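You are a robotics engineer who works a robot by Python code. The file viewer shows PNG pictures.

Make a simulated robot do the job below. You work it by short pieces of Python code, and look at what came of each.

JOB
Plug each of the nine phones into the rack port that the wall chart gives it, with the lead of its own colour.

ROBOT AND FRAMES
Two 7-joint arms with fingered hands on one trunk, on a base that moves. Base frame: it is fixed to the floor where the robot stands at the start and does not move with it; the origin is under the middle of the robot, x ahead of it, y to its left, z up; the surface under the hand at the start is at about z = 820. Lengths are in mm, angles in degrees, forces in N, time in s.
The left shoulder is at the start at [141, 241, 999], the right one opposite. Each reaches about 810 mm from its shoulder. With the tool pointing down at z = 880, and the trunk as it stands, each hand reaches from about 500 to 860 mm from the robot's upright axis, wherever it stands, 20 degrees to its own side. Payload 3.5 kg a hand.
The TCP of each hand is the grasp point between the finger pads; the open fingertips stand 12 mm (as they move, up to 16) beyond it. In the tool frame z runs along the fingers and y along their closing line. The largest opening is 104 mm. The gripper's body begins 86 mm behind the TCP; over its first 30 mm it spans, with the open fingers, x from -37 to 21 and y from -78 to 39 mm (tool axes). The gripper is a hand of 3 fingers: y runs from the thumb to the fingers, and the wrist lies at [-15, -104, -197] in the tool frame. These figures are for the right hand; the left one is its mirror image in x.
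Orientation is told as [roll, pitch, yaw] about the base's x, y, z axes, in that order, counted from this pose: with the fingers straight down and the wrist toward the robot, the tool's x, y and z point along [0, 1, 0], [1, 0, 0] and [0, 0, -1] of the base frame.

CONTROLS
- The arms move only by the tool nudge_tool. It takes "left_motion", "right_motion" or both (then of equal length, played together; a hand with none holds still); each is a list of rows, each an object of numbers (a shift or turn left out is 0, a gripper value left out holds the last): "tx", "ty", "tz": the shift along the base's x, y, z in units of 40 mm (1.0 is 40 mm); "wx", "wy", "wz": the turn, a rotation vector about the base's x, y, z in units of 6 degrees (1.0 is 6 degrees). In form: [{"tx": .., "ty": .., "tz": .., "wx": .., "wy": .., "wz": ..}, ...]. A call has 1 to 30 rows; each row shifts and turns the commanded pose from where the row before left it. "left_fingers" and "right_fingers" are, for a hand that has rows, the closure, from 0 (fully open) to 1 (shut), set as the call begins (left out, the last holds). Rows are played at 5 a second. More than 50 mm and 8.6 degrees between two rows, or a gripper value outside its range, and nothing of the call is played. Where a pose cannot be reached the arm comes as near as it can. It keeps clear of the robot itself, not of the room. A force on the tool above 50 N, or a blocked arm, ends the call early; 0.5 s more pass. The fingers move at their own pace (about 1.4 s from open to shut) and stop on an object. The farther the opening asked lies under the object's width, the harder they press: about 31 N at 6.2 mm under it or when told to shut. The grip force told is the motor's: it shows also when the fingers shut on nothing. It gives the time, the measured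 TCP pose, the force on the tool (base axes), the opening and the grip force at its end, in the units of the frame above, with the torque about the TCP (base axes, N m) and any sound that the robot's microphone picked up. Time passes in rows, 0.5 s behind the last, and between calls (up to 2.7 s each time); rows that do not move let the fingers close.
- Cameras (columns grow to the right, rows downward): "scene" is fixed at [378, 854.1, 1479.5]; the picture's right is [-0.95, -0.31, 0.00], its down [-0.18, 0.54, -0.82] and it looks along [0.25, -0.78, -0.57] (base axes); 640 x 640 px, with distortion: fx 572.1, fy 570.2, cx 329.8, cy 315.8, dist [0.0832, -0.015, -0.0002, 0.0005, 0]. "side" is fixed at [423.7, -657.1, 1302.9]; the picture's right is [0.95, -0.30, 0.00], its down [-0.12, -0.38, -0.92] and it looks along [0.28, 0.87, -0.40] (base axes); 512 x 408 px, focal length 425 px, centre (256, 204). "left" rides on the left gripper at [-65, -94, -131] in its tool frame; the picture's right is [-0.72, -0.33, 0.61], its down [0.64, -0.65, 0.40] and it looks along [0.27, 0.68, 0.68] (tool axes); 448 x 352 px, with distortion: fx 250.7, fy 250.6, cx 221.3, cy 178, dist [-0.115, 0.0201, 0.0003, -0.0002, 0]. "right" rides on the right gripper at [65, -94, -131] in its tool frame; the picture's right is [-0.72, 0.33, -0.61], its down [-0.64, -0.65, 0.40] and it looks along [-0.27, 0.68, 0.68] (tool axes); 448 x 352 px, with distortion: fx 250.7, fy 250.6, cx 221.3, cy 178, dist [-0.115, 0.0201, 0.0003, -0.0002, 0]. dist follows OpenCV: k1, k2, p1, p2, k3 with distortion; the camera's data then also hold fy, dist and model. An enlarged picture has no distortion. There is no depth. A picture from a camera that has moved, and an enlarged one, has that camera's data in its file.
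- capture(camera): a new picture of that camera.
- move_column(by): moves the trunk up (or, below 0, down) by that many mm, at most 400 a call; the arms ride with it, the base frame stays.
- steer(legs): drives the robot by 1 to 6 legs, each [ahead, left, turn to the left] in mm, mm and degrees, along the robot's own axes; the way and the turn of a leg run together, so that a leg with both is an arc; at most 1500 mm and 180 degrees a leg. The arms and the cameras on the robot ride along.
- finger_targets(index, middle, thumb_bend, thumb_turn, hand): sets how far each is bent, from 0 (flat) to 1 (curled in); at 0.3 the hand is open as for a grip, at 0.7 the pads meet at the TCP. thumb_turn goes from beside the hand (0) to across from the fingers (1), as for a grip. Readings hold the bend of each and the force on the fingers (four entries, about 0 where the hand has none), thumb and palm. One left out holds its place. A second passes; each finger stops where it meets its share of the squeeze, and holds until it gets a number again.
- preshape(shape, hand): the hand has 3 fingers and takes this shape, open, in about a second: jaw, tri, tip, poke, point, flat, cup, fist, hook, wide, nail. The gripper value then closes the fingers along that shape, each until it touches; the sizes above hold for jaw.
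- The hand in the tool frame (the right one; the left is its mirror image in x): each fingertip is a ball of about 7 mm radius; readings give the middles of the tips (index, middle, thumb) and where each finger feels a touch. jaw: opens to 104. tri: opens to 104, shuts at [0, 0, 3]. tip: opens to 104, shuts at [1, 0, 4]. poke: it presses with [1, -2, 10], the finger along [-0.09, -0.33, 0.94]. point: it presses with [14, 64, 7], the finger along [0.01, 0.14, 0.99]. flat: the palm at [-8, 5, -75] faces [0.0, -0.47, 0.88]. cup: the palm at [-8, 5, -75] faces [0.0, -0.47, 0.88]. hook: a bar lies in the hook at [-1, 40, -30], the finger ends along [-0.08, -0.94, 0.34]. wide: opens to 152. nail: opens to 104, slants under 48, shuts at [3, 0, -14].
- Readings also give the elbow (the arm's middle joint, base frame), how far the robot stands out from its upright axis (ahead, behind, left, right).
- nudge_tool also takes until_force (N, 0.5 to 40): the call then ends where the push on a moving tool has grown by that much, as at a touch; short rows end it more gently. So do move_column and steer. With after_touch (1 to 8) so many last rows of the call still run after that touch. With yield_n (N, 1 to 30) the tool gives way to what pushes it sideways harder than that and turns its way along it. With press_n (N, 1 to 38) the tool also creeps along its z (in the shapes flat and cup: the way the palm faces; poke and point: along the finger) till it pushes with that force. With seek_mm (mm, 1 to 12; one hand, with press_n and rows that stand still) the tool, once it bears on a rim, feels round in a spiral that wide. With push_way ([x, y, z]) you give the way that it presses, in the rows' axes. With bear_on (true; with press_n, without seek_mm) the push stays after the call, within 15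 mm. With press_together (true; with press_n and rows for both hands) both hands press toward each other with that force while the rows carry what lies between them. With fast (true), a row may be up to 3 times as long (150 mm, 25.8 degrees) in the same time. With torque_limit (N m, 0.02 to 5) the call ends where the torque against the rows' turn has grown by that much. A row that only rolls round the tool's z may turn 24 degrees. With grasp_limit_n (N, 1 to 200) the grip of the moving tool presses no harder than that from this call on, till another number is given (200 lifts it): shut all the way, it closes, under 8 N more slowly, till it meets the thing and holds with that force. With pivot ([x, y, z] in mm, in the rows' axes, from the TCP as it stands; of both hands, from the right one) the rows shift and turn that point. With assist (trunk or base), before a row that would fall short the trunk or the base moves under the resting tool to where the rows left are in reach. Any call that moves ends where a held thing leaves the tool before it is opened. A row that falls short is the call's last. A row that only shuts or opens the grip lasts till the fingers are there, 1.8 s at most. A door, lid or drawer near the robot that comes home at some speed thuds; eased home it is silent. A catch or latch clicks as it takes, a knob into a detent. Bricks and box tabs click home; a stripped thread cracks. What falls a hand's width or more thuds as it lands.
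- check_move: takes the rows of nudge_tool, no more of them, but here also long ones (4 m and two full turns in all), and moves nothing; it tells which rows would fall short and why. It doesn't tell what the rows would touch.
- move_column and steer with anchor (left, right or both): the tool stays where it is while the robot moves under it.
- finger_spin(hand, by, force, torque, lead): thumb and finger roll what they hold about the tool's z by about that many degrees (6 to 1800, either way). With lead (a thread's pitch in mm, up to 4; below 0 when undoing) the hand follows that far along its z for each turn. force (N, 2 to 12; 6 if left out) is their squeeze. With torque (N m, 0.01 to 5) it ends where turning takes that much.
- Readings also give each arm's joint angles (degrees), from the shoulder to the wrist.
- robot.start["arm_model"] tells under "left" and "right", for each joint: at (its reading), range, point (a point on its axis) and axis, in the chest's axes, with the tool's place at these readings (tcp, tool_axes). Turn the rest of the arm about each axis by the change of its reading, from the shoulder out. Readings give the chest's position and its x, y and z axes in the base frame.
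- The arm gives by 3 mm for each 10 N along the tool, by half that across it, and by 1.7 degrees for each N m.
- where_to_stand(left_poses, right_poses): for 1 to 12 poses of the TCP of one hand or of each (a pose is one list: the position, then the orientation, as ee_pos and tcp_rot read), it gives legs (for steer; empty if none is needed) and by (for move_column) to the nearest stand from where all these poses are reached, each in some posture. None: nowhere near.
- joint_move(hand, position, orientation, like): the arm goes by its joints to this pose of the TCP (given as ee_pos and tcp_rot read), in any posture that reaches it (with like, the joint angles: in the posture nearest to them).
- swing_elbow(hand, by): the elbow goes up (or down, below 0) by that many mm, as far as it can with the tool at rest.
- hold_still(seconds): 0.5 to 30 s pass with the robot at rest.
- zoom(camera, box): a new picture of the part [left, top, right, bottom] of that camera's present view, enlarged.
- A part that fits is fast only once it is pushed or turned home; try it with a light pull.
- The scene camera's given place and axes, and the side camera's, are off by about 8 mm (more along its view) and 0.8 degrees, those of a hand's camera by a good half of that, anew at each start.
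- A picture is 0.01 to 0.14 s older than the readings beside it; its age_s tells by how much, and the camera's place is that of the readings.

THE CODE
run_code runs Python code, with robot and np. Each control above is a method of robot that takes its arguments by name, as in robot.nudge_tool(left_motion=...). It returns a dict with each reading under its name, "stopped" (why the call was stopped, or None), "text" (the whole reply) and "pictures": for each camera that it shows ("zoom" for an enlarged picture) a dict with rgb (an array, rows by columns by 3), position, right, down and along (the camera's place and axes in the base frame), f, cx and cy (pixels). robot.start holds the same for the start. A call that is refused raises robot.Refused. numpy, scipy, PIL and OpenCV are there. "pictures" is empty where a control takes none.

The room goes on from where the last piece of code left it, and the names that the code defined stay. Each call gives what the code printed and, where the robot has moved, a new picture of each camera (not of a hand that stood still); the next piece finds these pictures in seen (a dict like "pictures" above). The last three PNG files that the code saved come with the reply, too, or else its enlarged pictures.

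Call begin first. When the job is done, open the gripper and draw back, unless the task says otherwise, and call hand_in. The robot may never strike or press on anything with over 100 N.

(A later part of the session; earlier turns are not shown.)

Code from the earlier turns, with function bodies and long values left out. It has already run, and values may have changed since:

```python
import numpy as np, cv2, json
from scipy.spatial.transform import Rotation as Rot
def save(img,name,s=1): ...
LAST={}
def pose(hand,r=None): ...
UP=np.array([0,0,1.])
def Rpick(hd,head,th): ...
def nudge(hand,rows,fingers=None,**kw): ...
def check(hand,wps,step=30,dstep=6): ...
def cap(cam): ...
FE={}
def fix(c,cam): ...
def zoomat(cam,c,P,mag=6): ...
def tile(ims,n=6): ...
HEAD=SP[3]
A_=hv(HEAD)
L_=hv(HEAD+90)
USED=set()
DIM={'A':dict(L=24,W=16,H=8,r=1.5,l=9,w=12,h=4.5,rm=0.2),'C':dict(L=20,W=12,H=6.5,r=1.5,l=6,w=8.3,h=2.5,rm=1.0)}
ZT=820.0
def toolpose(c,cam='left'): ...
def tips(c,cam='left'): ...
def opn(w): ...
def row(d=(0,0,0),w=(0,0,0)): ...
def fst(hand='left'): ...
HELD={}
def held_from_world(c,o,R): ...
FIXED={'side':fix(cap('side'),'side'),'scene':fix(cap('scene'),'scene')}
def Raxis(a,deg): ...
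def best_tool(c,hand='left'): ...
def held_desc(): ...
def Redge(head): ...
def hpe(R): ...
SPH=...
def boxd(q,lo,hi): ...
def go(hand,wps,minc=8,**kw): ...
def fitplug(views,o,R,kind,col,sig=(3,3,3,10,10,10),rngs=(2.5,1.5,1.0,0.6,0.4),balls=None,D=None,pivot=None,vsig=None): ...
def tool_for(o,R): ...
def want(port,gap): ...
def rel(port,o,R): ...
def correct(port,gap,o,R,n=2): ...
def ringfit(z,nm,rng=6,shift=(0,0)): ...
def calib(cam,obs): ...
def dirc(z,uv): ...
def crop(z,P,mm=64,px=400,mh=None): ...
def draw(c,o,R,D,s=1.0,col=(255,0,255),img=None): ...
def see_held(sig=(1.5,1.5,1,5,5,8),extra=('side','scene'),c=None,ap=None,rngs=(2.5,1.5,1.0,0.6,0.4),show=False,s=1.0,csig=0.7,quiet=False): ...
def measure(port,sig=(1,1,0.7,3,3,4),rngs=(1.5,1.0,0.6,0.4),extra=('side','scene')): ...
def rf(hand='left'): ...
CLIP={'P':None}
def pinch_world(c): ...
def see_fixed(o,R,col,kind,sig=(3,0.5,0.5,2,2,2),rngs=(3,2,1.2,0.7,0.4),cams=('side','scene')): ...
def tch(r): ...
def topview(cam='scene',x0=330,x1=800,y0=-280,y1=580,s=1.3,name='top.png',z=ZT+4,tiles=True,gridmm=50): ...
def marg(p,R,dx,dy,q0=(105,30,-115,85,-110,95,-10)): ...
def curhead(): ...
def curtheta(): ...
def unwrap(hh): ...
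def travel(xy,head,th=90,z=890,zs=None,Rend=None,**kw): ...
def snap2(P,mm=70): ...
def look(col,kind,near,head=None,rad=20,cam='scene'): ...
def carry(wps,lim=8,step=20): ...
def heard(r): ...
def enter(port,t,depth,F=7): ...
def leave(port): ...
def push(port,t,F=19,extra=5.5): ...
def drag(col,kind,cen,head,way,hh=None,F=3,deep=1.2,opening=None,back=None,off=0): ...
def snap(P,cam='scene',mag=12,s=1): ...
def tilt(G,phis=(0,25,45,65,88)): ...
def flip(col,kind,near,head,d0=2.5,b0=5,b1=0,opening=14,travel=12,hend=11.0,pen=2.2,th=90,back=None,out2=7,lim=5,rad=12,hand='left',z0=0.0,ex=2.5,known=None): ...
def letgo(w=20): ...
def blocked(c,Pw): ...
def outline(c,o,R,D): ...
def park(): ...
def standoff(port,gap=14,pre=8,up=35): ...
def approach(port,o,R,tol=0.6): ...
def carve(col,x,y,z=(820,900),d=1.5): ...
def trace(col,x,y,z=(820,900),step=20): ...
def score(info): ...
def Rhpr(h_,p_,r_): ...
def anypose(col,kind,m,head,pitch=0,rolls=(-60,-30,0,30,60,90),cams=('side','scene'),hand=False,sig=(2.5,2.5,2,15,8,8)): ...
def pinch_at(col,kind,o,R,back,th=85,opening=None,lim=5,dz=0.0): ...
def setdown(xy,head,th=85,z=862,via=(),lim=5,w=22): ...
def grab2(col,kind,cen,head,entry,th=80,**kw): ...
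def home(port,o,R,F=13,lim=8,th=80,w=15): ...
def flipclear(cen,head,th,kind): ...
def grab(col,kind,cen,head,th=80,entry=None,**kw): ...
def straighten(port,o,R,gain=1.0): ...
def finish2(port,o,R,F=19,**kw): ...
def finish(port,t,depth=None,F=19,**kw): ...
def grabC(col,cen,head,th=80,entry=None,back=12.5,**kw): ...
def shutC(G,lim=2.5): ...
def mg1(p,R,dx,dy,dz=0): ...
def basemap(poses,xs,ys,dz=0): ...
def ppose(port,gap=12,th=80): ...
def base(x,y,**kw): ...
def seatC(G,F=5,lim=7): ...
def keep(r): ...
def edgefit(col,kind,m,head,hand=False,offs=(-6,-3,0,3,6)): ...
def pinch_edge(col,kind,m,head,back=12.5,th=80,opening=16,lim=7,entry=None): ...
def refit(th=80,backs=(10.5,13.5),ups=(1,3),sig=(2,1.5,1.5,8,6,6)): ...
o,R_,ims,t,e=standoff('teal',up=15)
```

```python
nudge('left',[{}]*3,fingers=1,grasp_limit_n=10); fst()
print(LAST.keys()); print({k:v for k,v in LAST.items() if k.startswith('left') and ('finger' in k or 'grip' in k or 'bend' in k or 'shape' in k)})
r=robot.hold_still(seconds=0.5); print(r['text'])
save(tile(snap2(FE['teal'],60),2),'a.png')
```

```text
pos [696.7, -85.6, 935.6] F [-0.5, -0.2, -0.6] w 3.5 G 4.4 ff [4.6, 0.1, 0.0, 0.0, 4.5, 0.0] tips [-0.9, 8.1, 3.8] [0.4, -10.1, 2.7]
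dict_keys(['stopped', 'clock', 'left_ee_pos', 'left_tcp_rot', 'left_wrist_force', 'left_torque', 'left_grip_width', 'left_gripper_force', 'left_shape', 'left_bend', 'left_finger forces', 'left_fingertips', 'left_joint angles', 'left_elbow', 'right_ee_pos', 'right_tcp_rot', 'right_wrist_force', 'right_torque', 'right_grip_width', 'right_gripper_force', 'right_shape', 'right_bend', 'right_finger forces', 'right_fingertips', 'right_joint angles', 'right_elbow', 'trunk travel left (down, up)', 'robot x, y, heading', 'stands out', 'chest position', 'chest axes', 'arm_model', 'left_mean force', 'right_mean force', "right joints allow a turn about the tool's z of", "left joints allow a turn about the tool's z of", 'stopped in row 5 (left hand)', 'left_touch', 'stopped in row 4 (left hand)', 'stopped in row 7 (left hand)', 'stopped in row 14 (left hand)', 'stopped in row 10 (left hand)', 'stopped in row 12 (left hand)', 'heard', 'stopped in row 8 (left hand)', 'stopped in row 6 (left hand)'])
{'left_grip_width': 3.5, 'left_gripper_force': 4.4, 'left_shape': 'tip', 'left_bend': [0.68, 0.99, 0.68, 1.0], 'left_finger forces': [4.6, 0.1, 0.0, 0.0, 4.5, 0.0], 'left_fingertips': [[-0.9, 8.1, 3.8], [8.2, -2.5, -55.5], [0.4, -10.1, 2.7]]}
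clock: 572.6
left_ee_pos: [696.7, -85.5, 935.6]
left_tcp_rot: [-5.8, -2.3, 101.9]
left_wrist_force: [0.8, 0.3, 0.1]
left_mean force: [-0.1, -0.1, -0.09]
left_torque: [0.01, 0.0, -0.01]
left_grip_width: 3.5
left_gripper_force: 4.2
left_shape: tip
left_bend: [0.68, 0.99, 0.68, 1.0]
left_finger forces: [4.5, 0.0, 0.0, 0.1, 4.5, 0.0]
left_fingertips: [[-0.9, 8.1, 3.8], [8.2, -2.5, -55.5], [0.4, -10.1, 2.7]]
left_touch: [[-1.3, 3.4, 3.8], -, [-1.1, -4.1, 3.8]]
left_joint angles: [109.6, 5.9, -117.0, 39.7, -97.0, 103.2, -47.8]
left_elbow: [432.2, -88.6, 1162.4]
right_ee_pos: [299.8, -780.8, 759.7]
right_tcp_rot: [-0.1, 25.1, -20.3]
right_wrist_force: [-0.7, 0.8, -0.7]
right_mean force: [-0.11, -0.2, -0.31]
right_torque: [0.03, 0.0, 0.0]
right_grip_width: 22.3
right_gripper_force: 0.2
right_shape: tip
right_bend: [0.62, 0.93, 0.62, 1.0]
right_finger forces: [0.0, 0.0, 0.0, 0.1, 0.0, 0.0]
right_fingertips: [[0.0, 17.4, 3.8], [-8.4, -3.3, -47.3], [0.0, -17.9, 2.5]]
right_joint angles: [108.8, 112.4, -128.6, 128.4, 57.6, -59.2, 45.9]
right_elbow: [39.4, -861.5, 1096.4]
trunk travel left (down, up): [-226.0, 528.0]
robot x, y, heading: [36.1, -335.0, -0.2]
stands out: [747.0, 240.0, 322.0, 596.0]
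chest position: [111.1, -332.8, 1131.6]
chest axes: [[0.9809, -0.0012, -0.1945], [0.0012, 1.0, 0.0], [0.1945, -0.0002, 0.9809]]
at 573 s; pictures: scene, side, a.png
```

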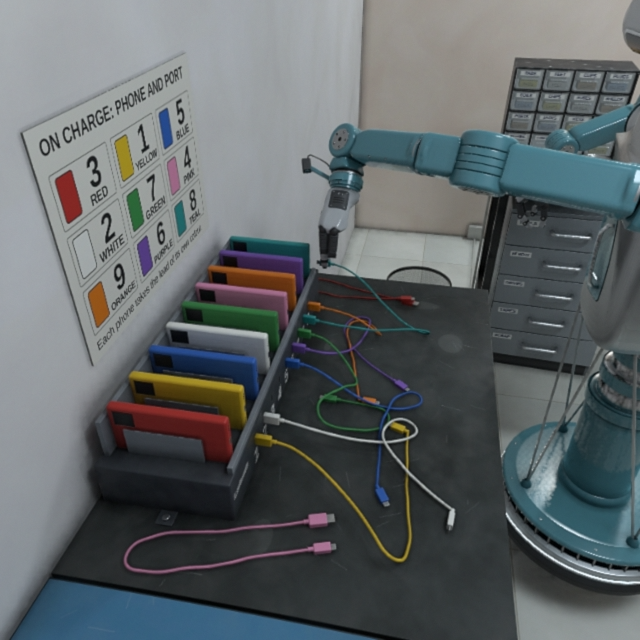

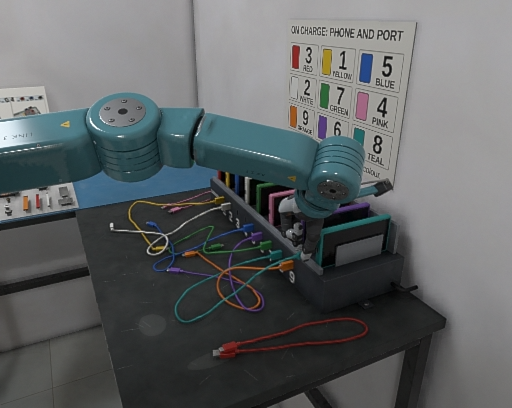

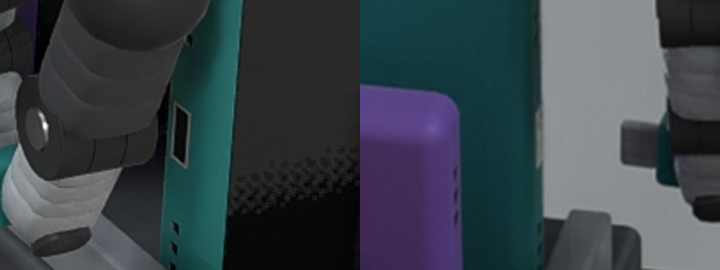

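```python
def squeeze(target=8,lim=None,maxlim=30):
    lim=lim or target
    for k in range(5):
        nudge('left',[{}]*2,fingers=1,grasp_limit_n=float(lim)); f=np.mean([LAST['left_finger forces'][0],LAST['left_finger forces'][4]])
        print('  lim',round(lim,1),'G',LAST['left_gripper_force'],'ff',round(f,1),LAST['left_fingertips'][0],LAST['left_fingertips'][2])
        if LAST['left_gripper_force']>target-1.2 or lim>=maxlim: break
        lim=min(maxlim,lim+4)
    return lim
LIM=squeeze(8,14)
o,R_,ims,t,e=measure('teal',sig=(1,1,0.7,4,4,4))
save(tile(ims,3),'a.png')
```

```text
lim 14 G 6.4 ff 6.0 [-0.1, 6.6, 4.4] [0.0, -11.2, 3.2]
  lim 18 G 8.0 ff 7.8 [-1.2, 6.9, 3.0] [-1.2, -9.7, 2.3]
 held theta 86.7 skew -3.3 roll 3.7 pinch in plug [-12.75   2.34  -0.6 ] ['21+16/127', '18+0/117', '30+23/121'] | world [708.96 -84.09 929.76] [8.45 2.07 1.21] dcam [ 0.29 -0.2  -0.09]
  >> tip vs port (in,left,up) [-13.27  -0.38   0.38] turn (roll,pitch down,yaw) [-1.2  -2.07  0.26]
at 574 s; pictures: scene, side, a.png
```

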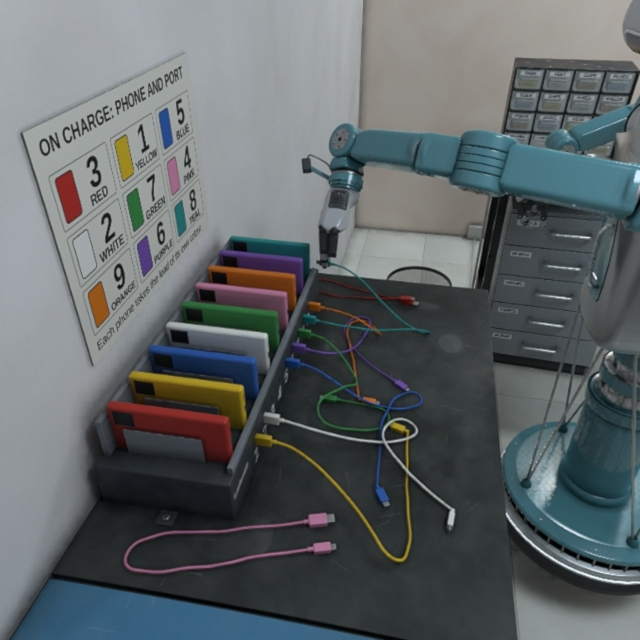

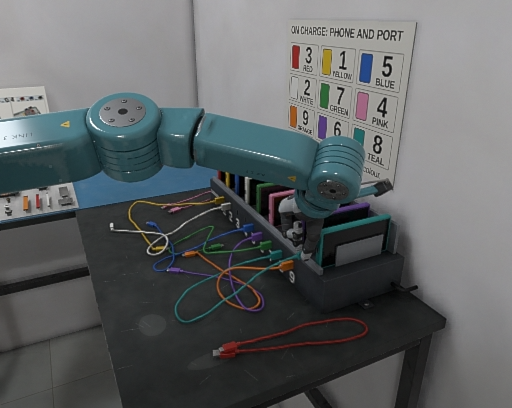

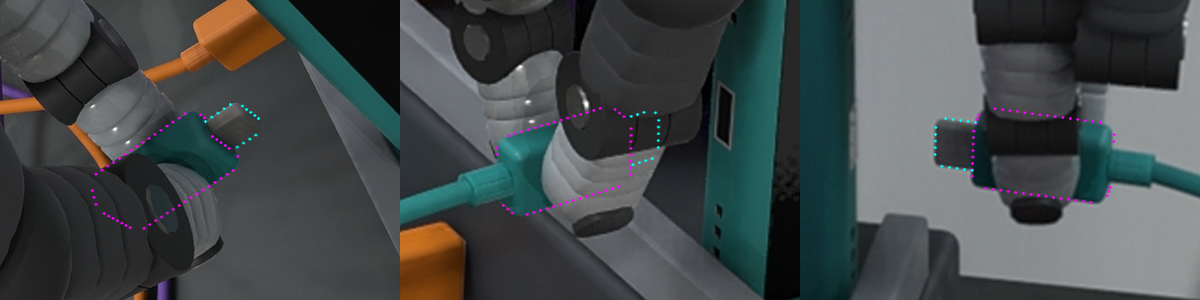

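```python
PH=['red','yellow','blue','white','green','pink','orange','purple','teal']
def clear(hand,p,R):
    C=np.array([s[1:4] for s in SPH],float); rad=np.array([s[4] for s in SPH],float)
    if hand=='right': C[:,0]*=-1
    W=p+C@R.T; d=W-FE['5']; q=np.stack([d@A_,d@L_,W[:,2]],-1)
    ds={'rack':boxd(q,[0,-280,800],[180,280,903]),'phones':boxd(q,[22,-247,800],[180,247,968]),'wall':185-q[:,0],'table':q[:,2]-ZT}
    for n in PH:
        y=(FE[n]-FE['5'])@L_; ds['ph '+n]=boxd(q,[9.5,y-5.5,800],[180,y+5.5,968])
    out=[]
    for k,v in ds.items():
        v=v-rad
        if k=='table': v[[0,1,4,5]]=99
        i=int(np.argmin(v)); out.append((round(float(v[i]),1),SPH[i][0],k))
    return min(out)
print(clear('left',*tool_for(*want('teal',-6.5))))
REF_teal=snap2(FE['teal']+UP*25+A_*20,120)
o,R_,im0,t,e=approach('teal',o,R_,tol=0.5)
if np.abs(t[1:]).max()<0.9 and np.abs(e).max()<2.5:
    o,R_,im1,t,e=enter('teal',t,5.5,F=5); im0+=im1
save(tile(im0,3),'a.png')
```

```text
(4.6, 'thumb', 'ph teal')
 held theta 87.0 skew -4.0 roll 3.3 pinch in plug [-12.69   2.53  -0.69] ['21+26/127', '18+0/117', '26+22/122'] | world [717.21 -83.82 929.51] [ 7.34  0.04 -0.53] dcam [ 1.25 -0.59 -0.77]
  >> tip vs port (in,left,up) [-5.06 -1.4  -0.1 ] turn (roll,pitch down,yaw) [ 0.52 -0.04 -0.83]
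 held theta 86.7 skew -3.9 roll 3.2 pinch in plug [-13.45   2.29  -0.85] ['24+17/115', '17+0/117', '36+23/121'] | world [719.34 -80.92 930.4 ] [ 8.22  0.3  -0.25] dcam [ 0.03 -0.36  0.69]
  >> tip vs port (in,left,up) [-2.53  1.26  0.82] turn (roll,pitch down,yaw) [ 0.25 -0.3   0.05]
 held theta 86.6 skew -4.1 roll 3.2 pinch in plug [-12.82   2.2   -0.85] ['22+28/128', '19+0/117', '31+22/122'] | world [718.29 -81.6  930.08] [ 7.86 -0.22 -0.18] dcam [ 0.43  0.07 -0.01]
  >> tip vs port (in,left,up) [-3.67  0.7   0.44] turn (roll,pitch down,yaw) [ 0.18  0.22 -0.31]
 held theta 86.6 skew -4.1 roll 3.1 pinch in plug [-12.84   2.18  -0.86] ['22+17/117', '19+0/117', '35+24/121'] | world [718.5  -81.2  930.03] [ 8.3  -0.14 -0.1 ] dcam [-0.41 -0.41  0.12]
  >> tip vs port (in,left,up) [-3.41  1.12  0.4 ] turn (roll,pitch down,yaw) [0.1  0.14 0.13]
at 577 s; pictures: scene, left, side, a.png
```

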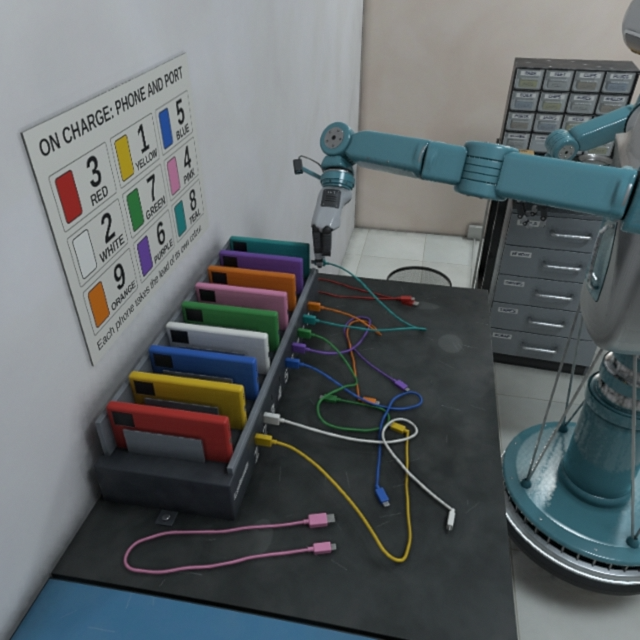

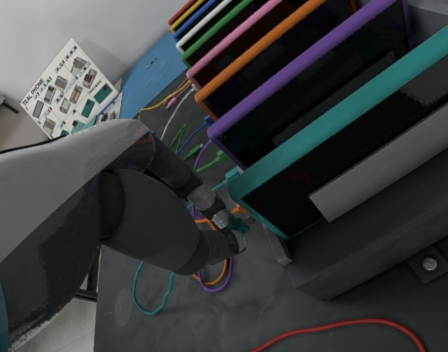

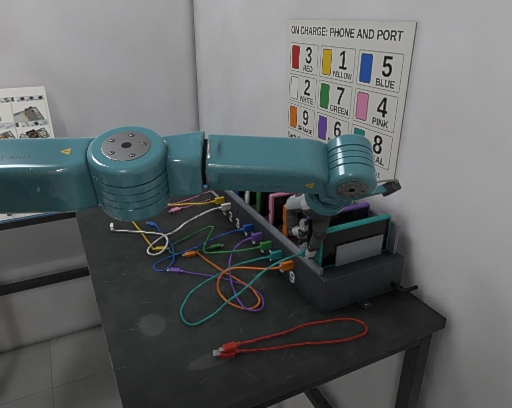

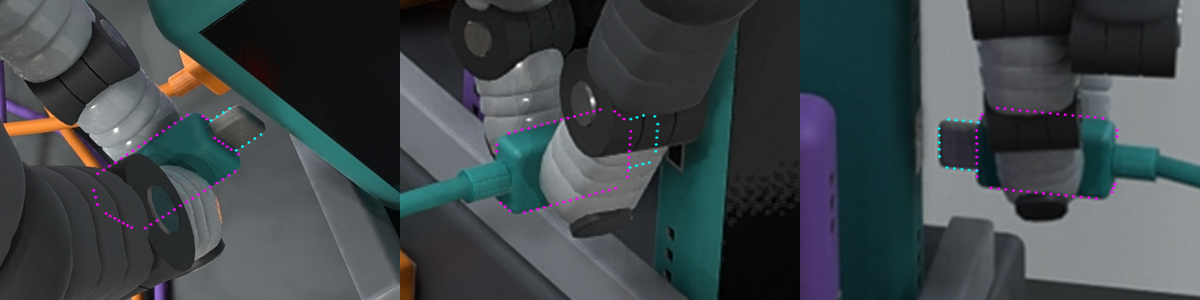

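```python
o,R_,im1,t,e=enter('teal',t,5.5,F=5); fst()
save(tile(im1,3),'a.png')
```

```text
enter: F [-0.06  0.31  0.  ]  []
 held theta 86.6 skew -4.1 roll 3.3 pinch in plug [-12.68   2.56  -0.6 ] ['20+28/127', '20+0/117', '31+22/121'] | world [718.45 -82.12 930.19] [ 8.41 -0.09  0.06] dcam [ 0.07 -0.06 -0.36]
  >> tip vs port (in,left,up) [-3.59  0.22  0.56] turn (roll,pitch down,yaw) [-0.06  0.09  0.24]
  pos [704.7, -81.8, 935.8] F [-0.1, 0.3, 0.0] w 2.8 G 8.4 ff [7.5, 0.1, 0.0, 0.1, 7.5, 0.1] tips [-1.2, 6.9, 3.0] [0.3, -9.4, 3.5]
at 578 s; pictures: scene, side, a.png
```

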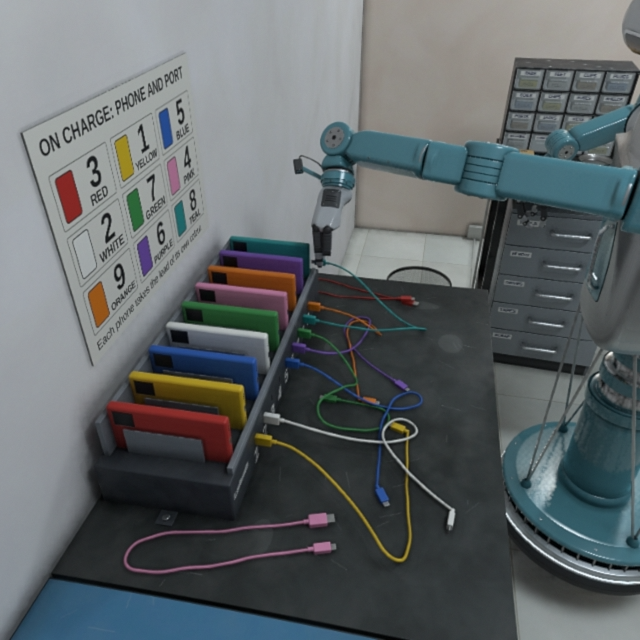

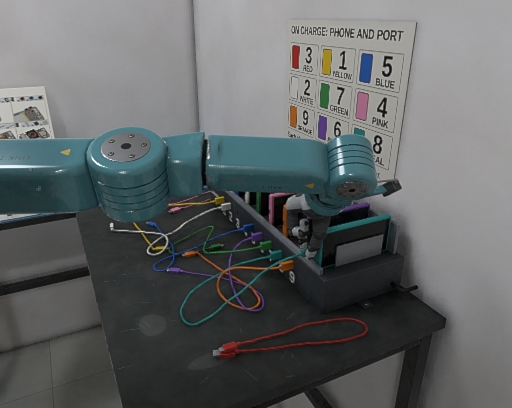

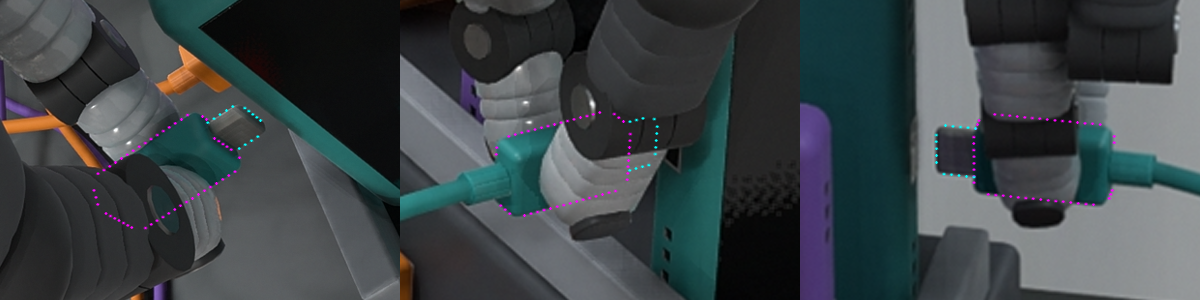

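```python
print(LAST['left_joint angles']); print(check('left',[(pose('left')[0]+A_*10,pose('left')[1])]))
nudge('left',[row(-A_*15)]*4+[{}]); fst()
base(75,-335)
o,R_,ims,t,e=standoff('teal',gap=10,up=0,pre=10); print(LAST['left_joint angles']); print(check('left',[(pose('left')[0]+A_*25,pose('left')[1])]))
save(tile(ims,3),'a.png')
```

```text
[103.4, -5.0, -110.9, 12.7, -106.2, 103.9, -63.5]
left hand would fall short: row 1 (row 1: the arm is stretched; short by 10.0 mm and 0.0 degrees; the last pose is in reach with the trunk moved by -50.0 mm; with assist the robot looks for a place from which the rows are in reach)
left fingertips at the last pose, as now bent (base frame): [[716.0, -74.0, 932.0], [705.0, -89.0, 994.0], [718.0, -91.0, 932.0]]
  pos [646.2, -91.5, 935.9] F [0.1, -0.1, 0.5] w 2.4 G 8.2 ff [8.0, 0.0, 0.0, 0.0, 8.0, 0.1] tips [-1.3, 6.9, 4.0] [-0.9, -10.0, 3.2]
 base [85.0, -332.9, 0.0] 
 held theta 87.5 skew -2.4 roll 3.8 pinch in plug [-12.73   3.27  -0.22] ['18+20/127', '26+0/117', '28+23/122'] | world [699.54 -90.96 929.32] [9.96 1.28 0.81] dcam [ 0.06 -0.1  -0.21]
 end clearance (7.6, 'thumb', 'ph teal')
 held theta 87.3 skew -3.1 roll 3.4 pinch in plug [-13.07   2.25  -0.75] ['20+23/127', '25+0/117', '23+18/122'] | world [711.88 -84.21 930.51] [ 7.39 -0.16 -0.49] dcam [-0.94  0.25  1.25]
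  >> tip vs port (in,left,up) [-10.39  -1.03   0.88] turn (roll,pitch down,yaw) [ 0.49  0.16 -0.78]
[113.0, 12.7, -116.1, 56.9, -95.4, 107.2, -40.8]
every row is in reach
left fingertips at the last pose, as now bent (base frame): [[724.0, -74.0, 933.0], [714.0, -89.0, 994.0], [727.0, -91.0, 932.0]]
at 582 s; pictures: scene, right, left, side, a.png
```

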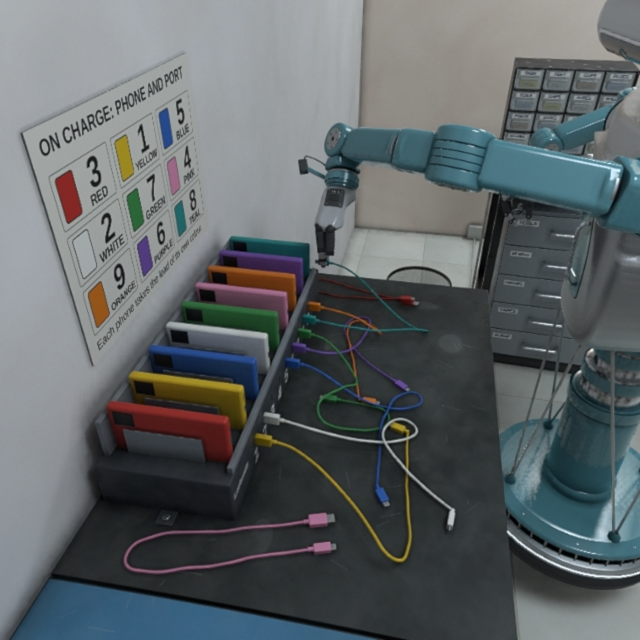

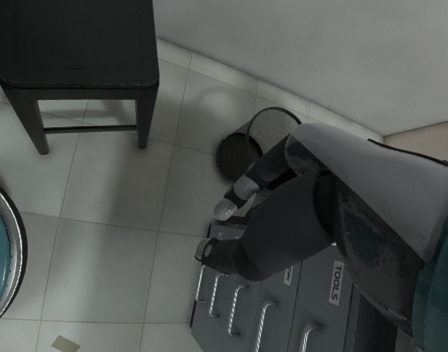

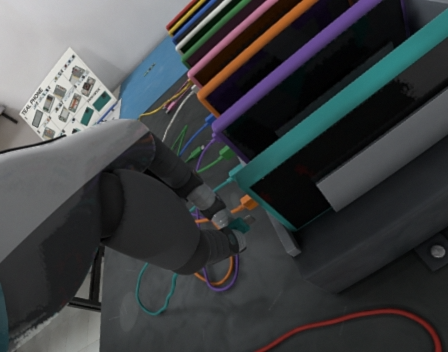

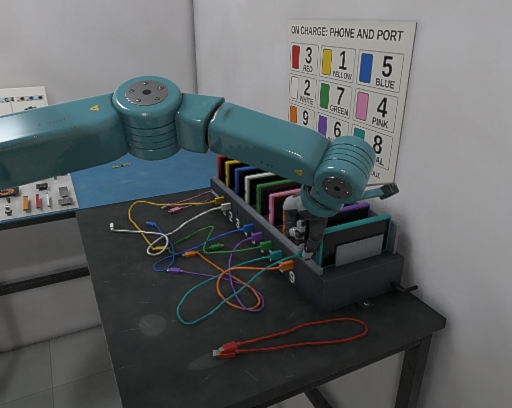

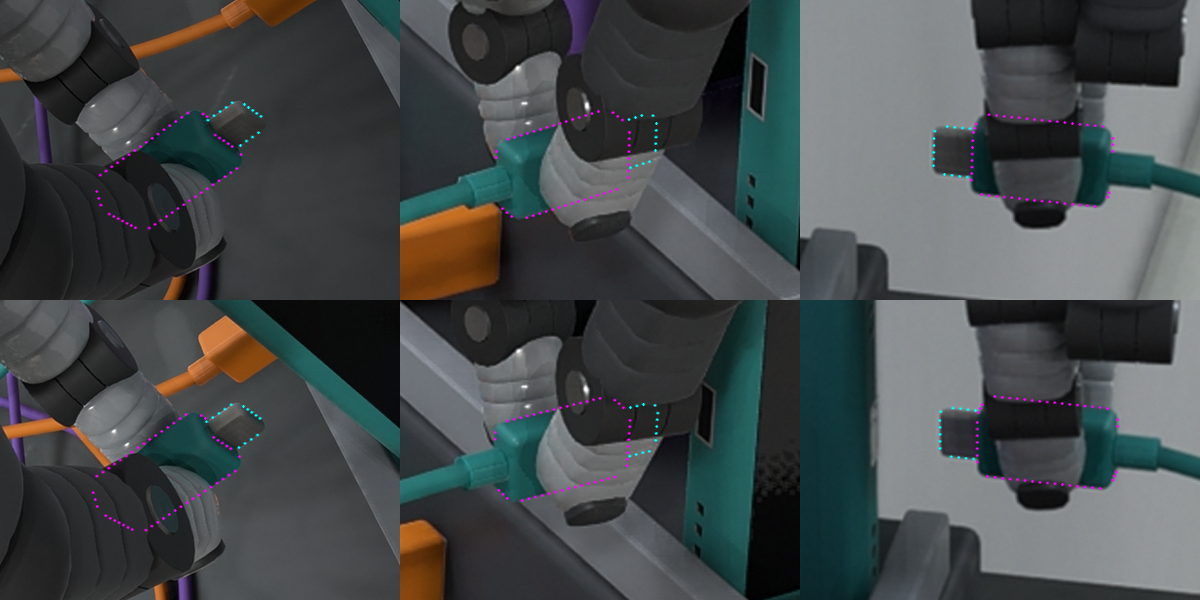

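```python
o,R_,im0,t,e=approach('teal',o,R_,tol=0.5)
if np.abs(t[1:]).max()<1.0 and np.abs(e).max()<2.5:
    o,R_,im1,t,e=enter('teal',t,6,F=5); im0+=im1; fst()
save(tile(im0,3),'a.png')
```

```text
held theta 87.4 skew -3.1 roll 3.2 pinch in plug [-13.12   2.15  -0.83] ['20+23/127', '27+0/117', '27+21/121'] | world [717.63 -82.78 928.93] [ 8.13 -0.02  0.18] dcam [-0.16 -0.41  0.21]
  >> tip vs port (in,left,up) [-4.5  -0.34 -0.69] turn (roll,pitch down,yaw) [-0.18  0.02 -0.04]
 held theta 87.6 skew -2.9 roll 3.4 pinch in plug [-13.08   2.27  -0.78] ['21+16/115', '26+0/117', '27+22/121'] | world [719.57 -81.71 930.03] [ 8.31  0.07 -0.12] dcam [-0.09 -0.59 -0.46]
  >> tip vs port (in,left,up) [-2.42  0.46  0.42] turn (roll,pitch down,yaw) [ 0.12 -0.07  0.14]
 enter: F [-1.94  0.58  0.5 ] stop []
 held theta 86.9 skew -1.1 roll 5.5 pinch in plug [-12.4    2.58  -0.53] ['19+1/95', '24+0/103', '29+7/106'] | world [723.48 -81.26 929.6 ] [10.26 -0.27  1.9 ] dcam [-1.25 -0.6  -0.03]
  >> tip vs port (in,left,up) [ 1.51  0.57 -0.05] turn (roll,pitch down,yaw) [-1.91  0.24  2.09]
  pos [711.0, -82.2, 936.0] F [-2.0, 0.3, 0.5] w 1.7 G 15.5 ff [15.2, 0.0, 0.0, 0.0, 14.7, 0.0] tips [-1.5, 7.3, 4.0] [0.5, -9.1, 3.5]
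at 585 s; pictures: scene, left, side, a.png
```

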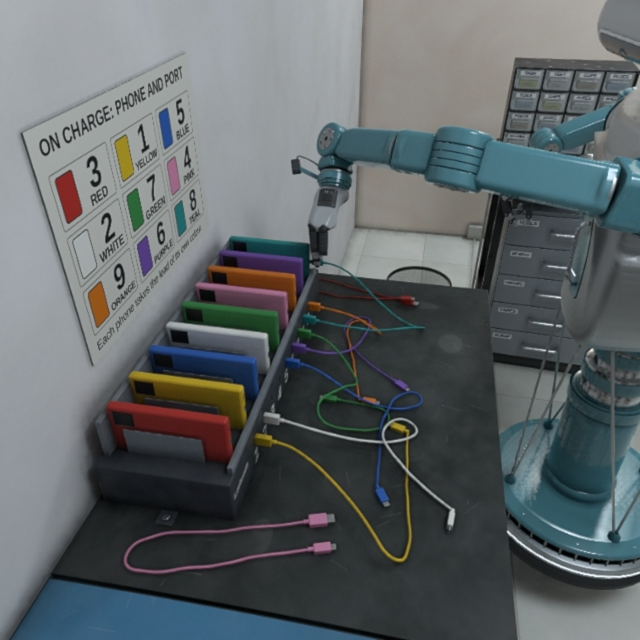

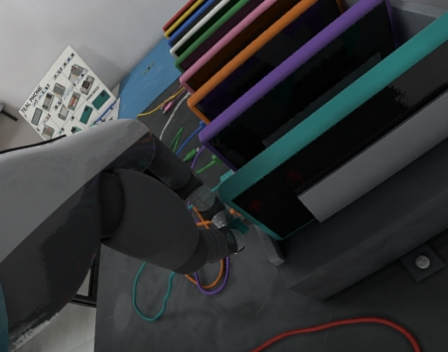

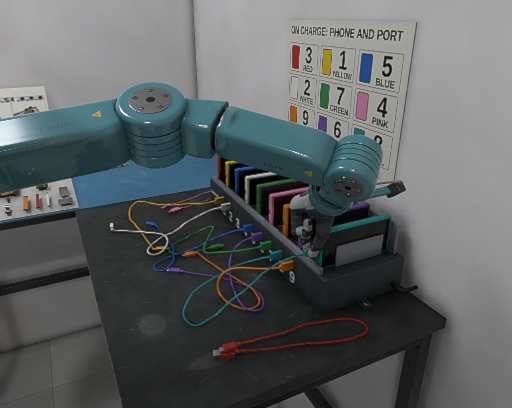

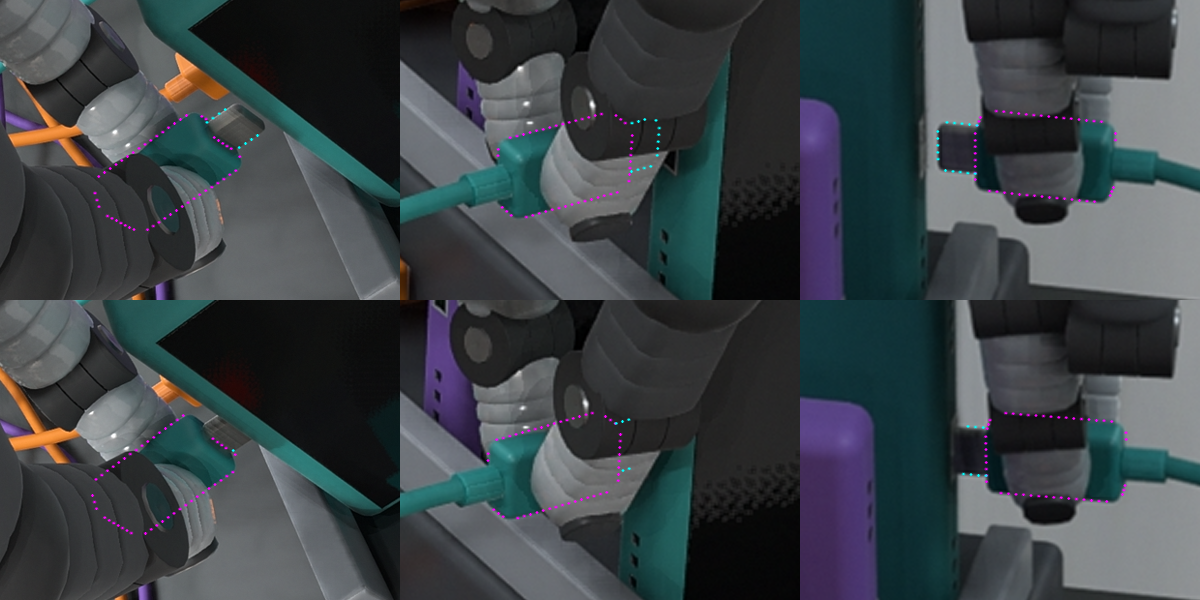

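```python
r=keep(robot.nudge_tool(left_motion=[row(A_*1-L_*0.05)]*8,until_force=8)); print(r['stopped'],rf()); fst()
o,R_,im1,t,e=measure('teal',sig=(3,1,0.7,4,4,4),rngs=(3.5,2.5,1.5,1,0.6,0.4))
save(tile(im1,3),'a.png')
```

```text
stopped in row 6 (left hand): the force on the tool changed by as much as was asked; the commanded pose now lies on the row's line, as far along as the tool got [-5.19  1.15  2.1 ]
  pos [713.5, -83.3, 935.9] F [-5.3, 0.4, 2.1] w 1.4 G 18.2 ff [17.1, 0.0, 0.0, 0.1, 16.7, 0.0] tips [-1.5, 7.3, 4.0] [0.9, -9.4, 1.4]
 held theta 86.1 skew -4.7 roll 4.2 pinch in plug [-11.47   2.37  -0.35] ['19+2/96', '24+0/102', '23+6/105'] | world [724.21 -81.63 929.74] [ 6.79 -1.9   0.71] dcam [-0.15 -0.41 -0.09]
  >> tip vs port (in,left,up) [ 2.18 -0.29 -0.09] turn (roll,pitch down,yaw) [-0.69  1.91 -1.37]
at 587 s; pictures: scene, side, a.png
```

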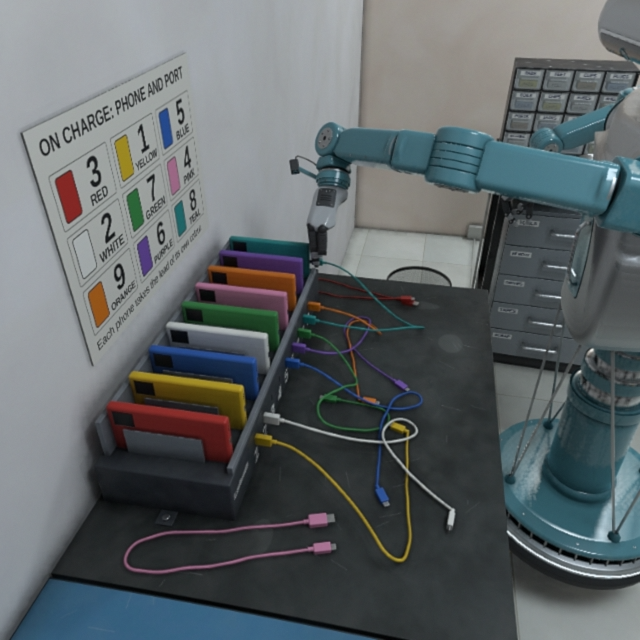

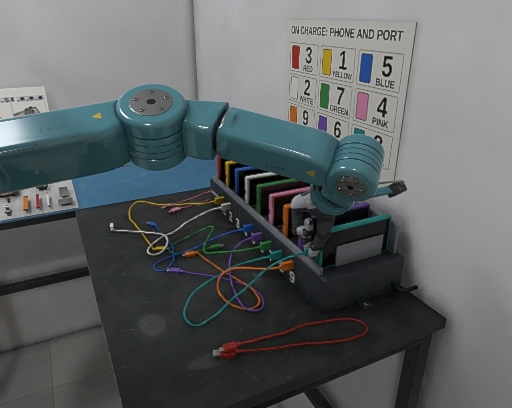

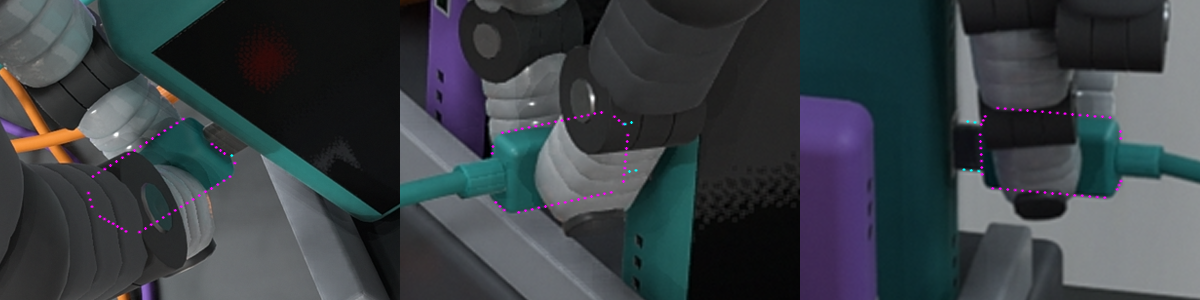

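```python
r=keep(robot.nudge_tool(left_motion=[row(A_*0.8)]*8,until_force=9)); print(r['stopped'],rf()); fst()
o,R_,im1,t,e=measure('teal',sig=(3,1,0.7,4,4,4),rngs=(3.5,2.5,1.5,1,0.6,0.4))
now=snap2(FE['teal']+UP*25+A_*20,120)
save(tile(im1,3),'a.png'); save(tile(REF_teal+now,4),'b.png')
```

```text
[sound] ['heard: snap']
None [-8.2   0.57  1.  ]
  pos [719.6, -81.4, 935.8] F [-8.2, -0.6, 1.0] w 1.7 G 17.8 ff [17.4, 0.0, 0.1, 0.0, 16.9, 0.0] tips [-1.5, 7.3, 4.0] [1.2, -8.5, 2.2]
 held theta 85.3 skew -3.6 roll 6.7 pinch in plug [-11.43   1.74  -0.36] ['6+0/73', '26+0/87', '21+0/71'] | world [729.04 -80.88 930.04] [ 8.01 -2.33  3.59] dcam [ 0.05 -0.42  0.  ]
  >> tip vs port (in,left,up) [ 7.06 -0.1   0.16] turn (roll,pitch down,yaw) [-3.59  2.33 -0.09]
at 589 s; pictures: scene, left, side, a.png, b.png
```

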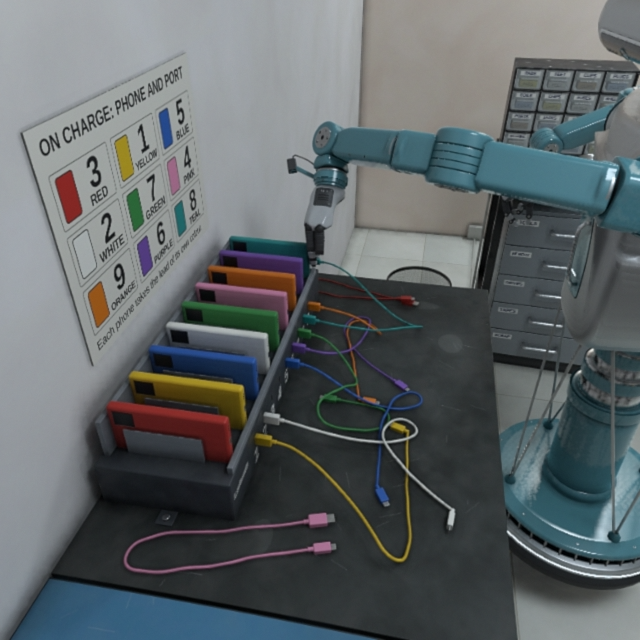

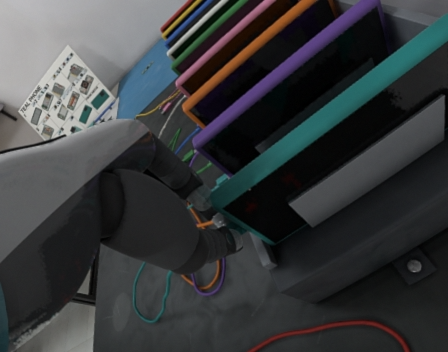

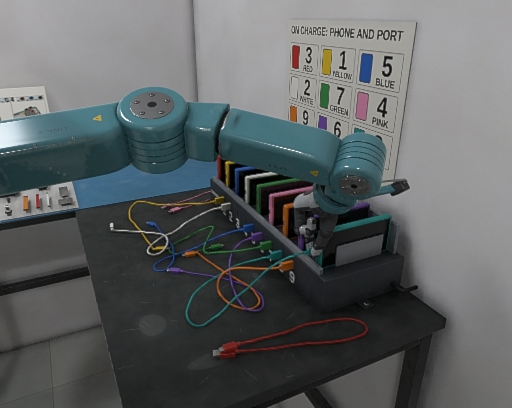

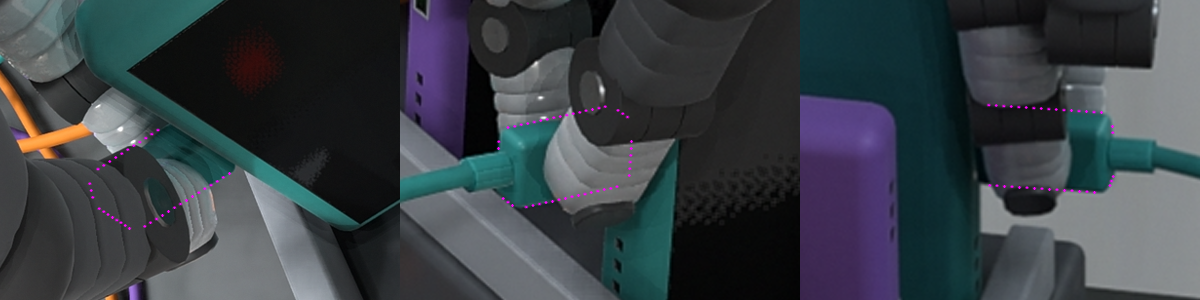

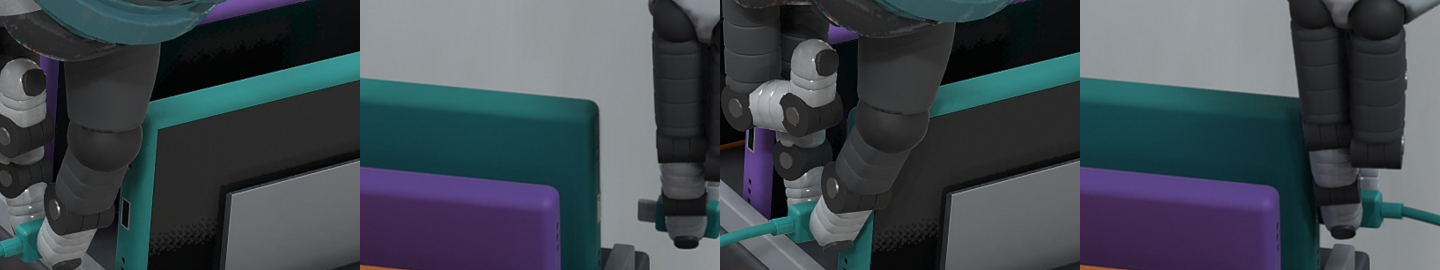

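```python
def leave(port,back=1.5):
    col,kind=HELD['col'],HELD['kind']
    nudge('left',[row(-A_*back),{},{}],fingers=opn(17))
    nudge('left',[row(-A_*5+UP*10)]*2+[row(-A_*12+UP*20)]*3,until_force=4)
    USED.add(port); o,R,im=see_fixed(FE[port].copy(),Redge(HEAD),col,kind); print('left alone',*rel(port,o,R)); CLIP['P']=None
    return im
ims=leave('teal'); save(tile(ims,2),'a.png')
park(); topview();
```

```text
fixed ['69+0/91', '71+0/71'] left alone [ 7.2  -0.52  0.07] [-4.92 -0.69 -1.26]
at 596 s; pictures: scene, left, side, a.png, top.png
```

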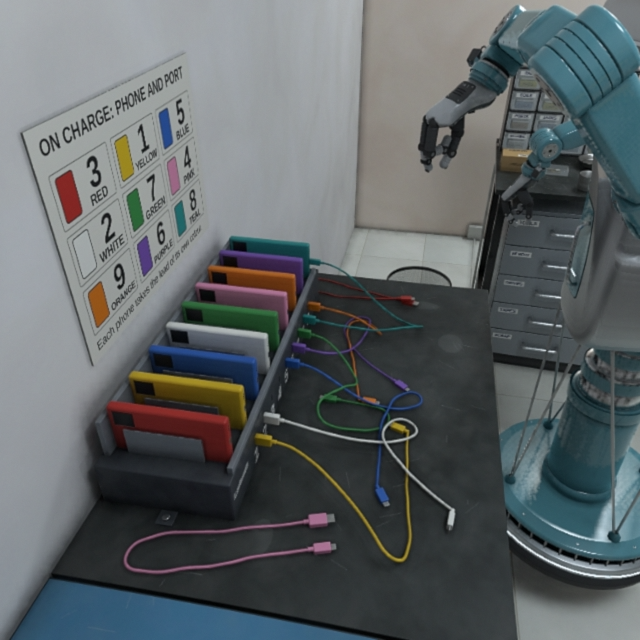

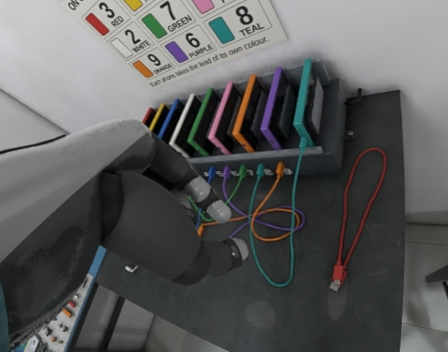

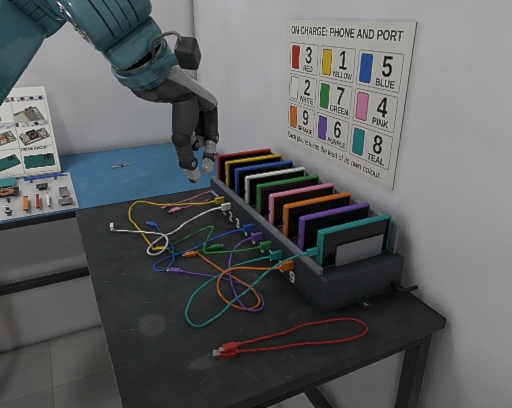

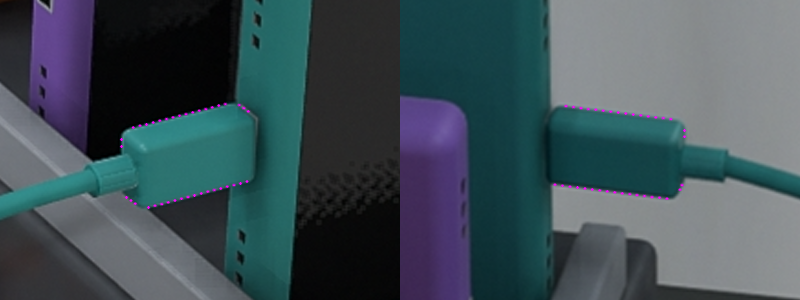

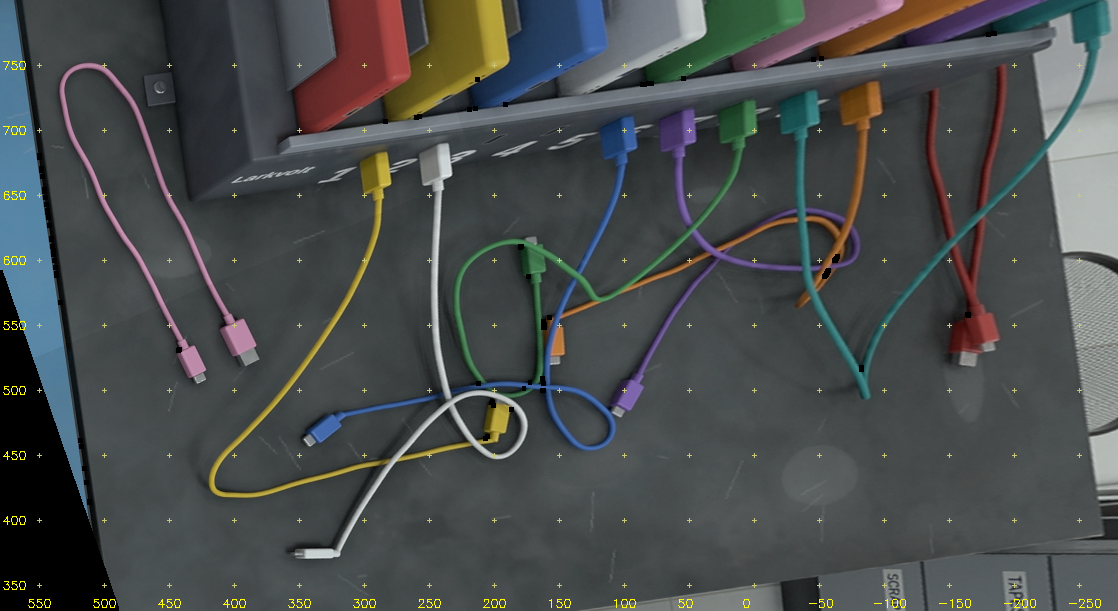

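```python
o,R_,ims=anypose('purple','C',(495,97,823.5),150,rolls=(0,40,-40))
o2,R2,im2=anypose('orange','C',(537,153,823.5),180,rolls=(0,40,-40))
save(tile(ims+im2+snap2(np.array([530,150,830.]),130),2),'a.png')
poses=[((495,97,835),Rpick('left',150,80)),((495,97,930),Rpick('left',150,80)),((520,60,950),Rpick('left',70,80)),ppose('purple',5,87),((537,153,835),Rpick('left',180,80)),ppose('orange',5,87)]
basemap(poses,(30,60,85,110),(-380,-330,-280,-220))
```

```text
pose purple C mid [495.59  97.65 823.53] [149.89   0.06   1.38] ['85+21/116', '81+15/128'] dcam [-0.05  0.01 -0.01]
  pose orange C mid [536.92 154.65 823.46] [-176.34    0.05   -1.7 ] ['79+23/127', '43+13/126'] dcam [ 0.02  0.   -0.  ]
y -380 x30:   6   0   0  -1  -1  -1 | x60:  10   2   0  15  -1  17 | x85:  12   3   0  14   0  16 | x110:  14   3  -1  13  14  14
y -330 x30:  12   5   1  -1  -1  -1 | x60:  15   7   2  13  16  15 | x85:  17   8   1  12  20  14 | x110:  18   8   1  12  22  13
y -280 x30:  17  10   3  -1  19  -1 | x60:  20  11   3  11  24  13 | x85:  21  12   4  11  27  12 | x110:  23  13   4  11  29  12
y -220 x30:  22  15   4  -1  28  -1 | x60:  25  17   5  -1  31  10 | x85:  26  19   6   8  34  11 | x110:  28  20   6   9  36  11
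at 596 s; pictures: a.png
```

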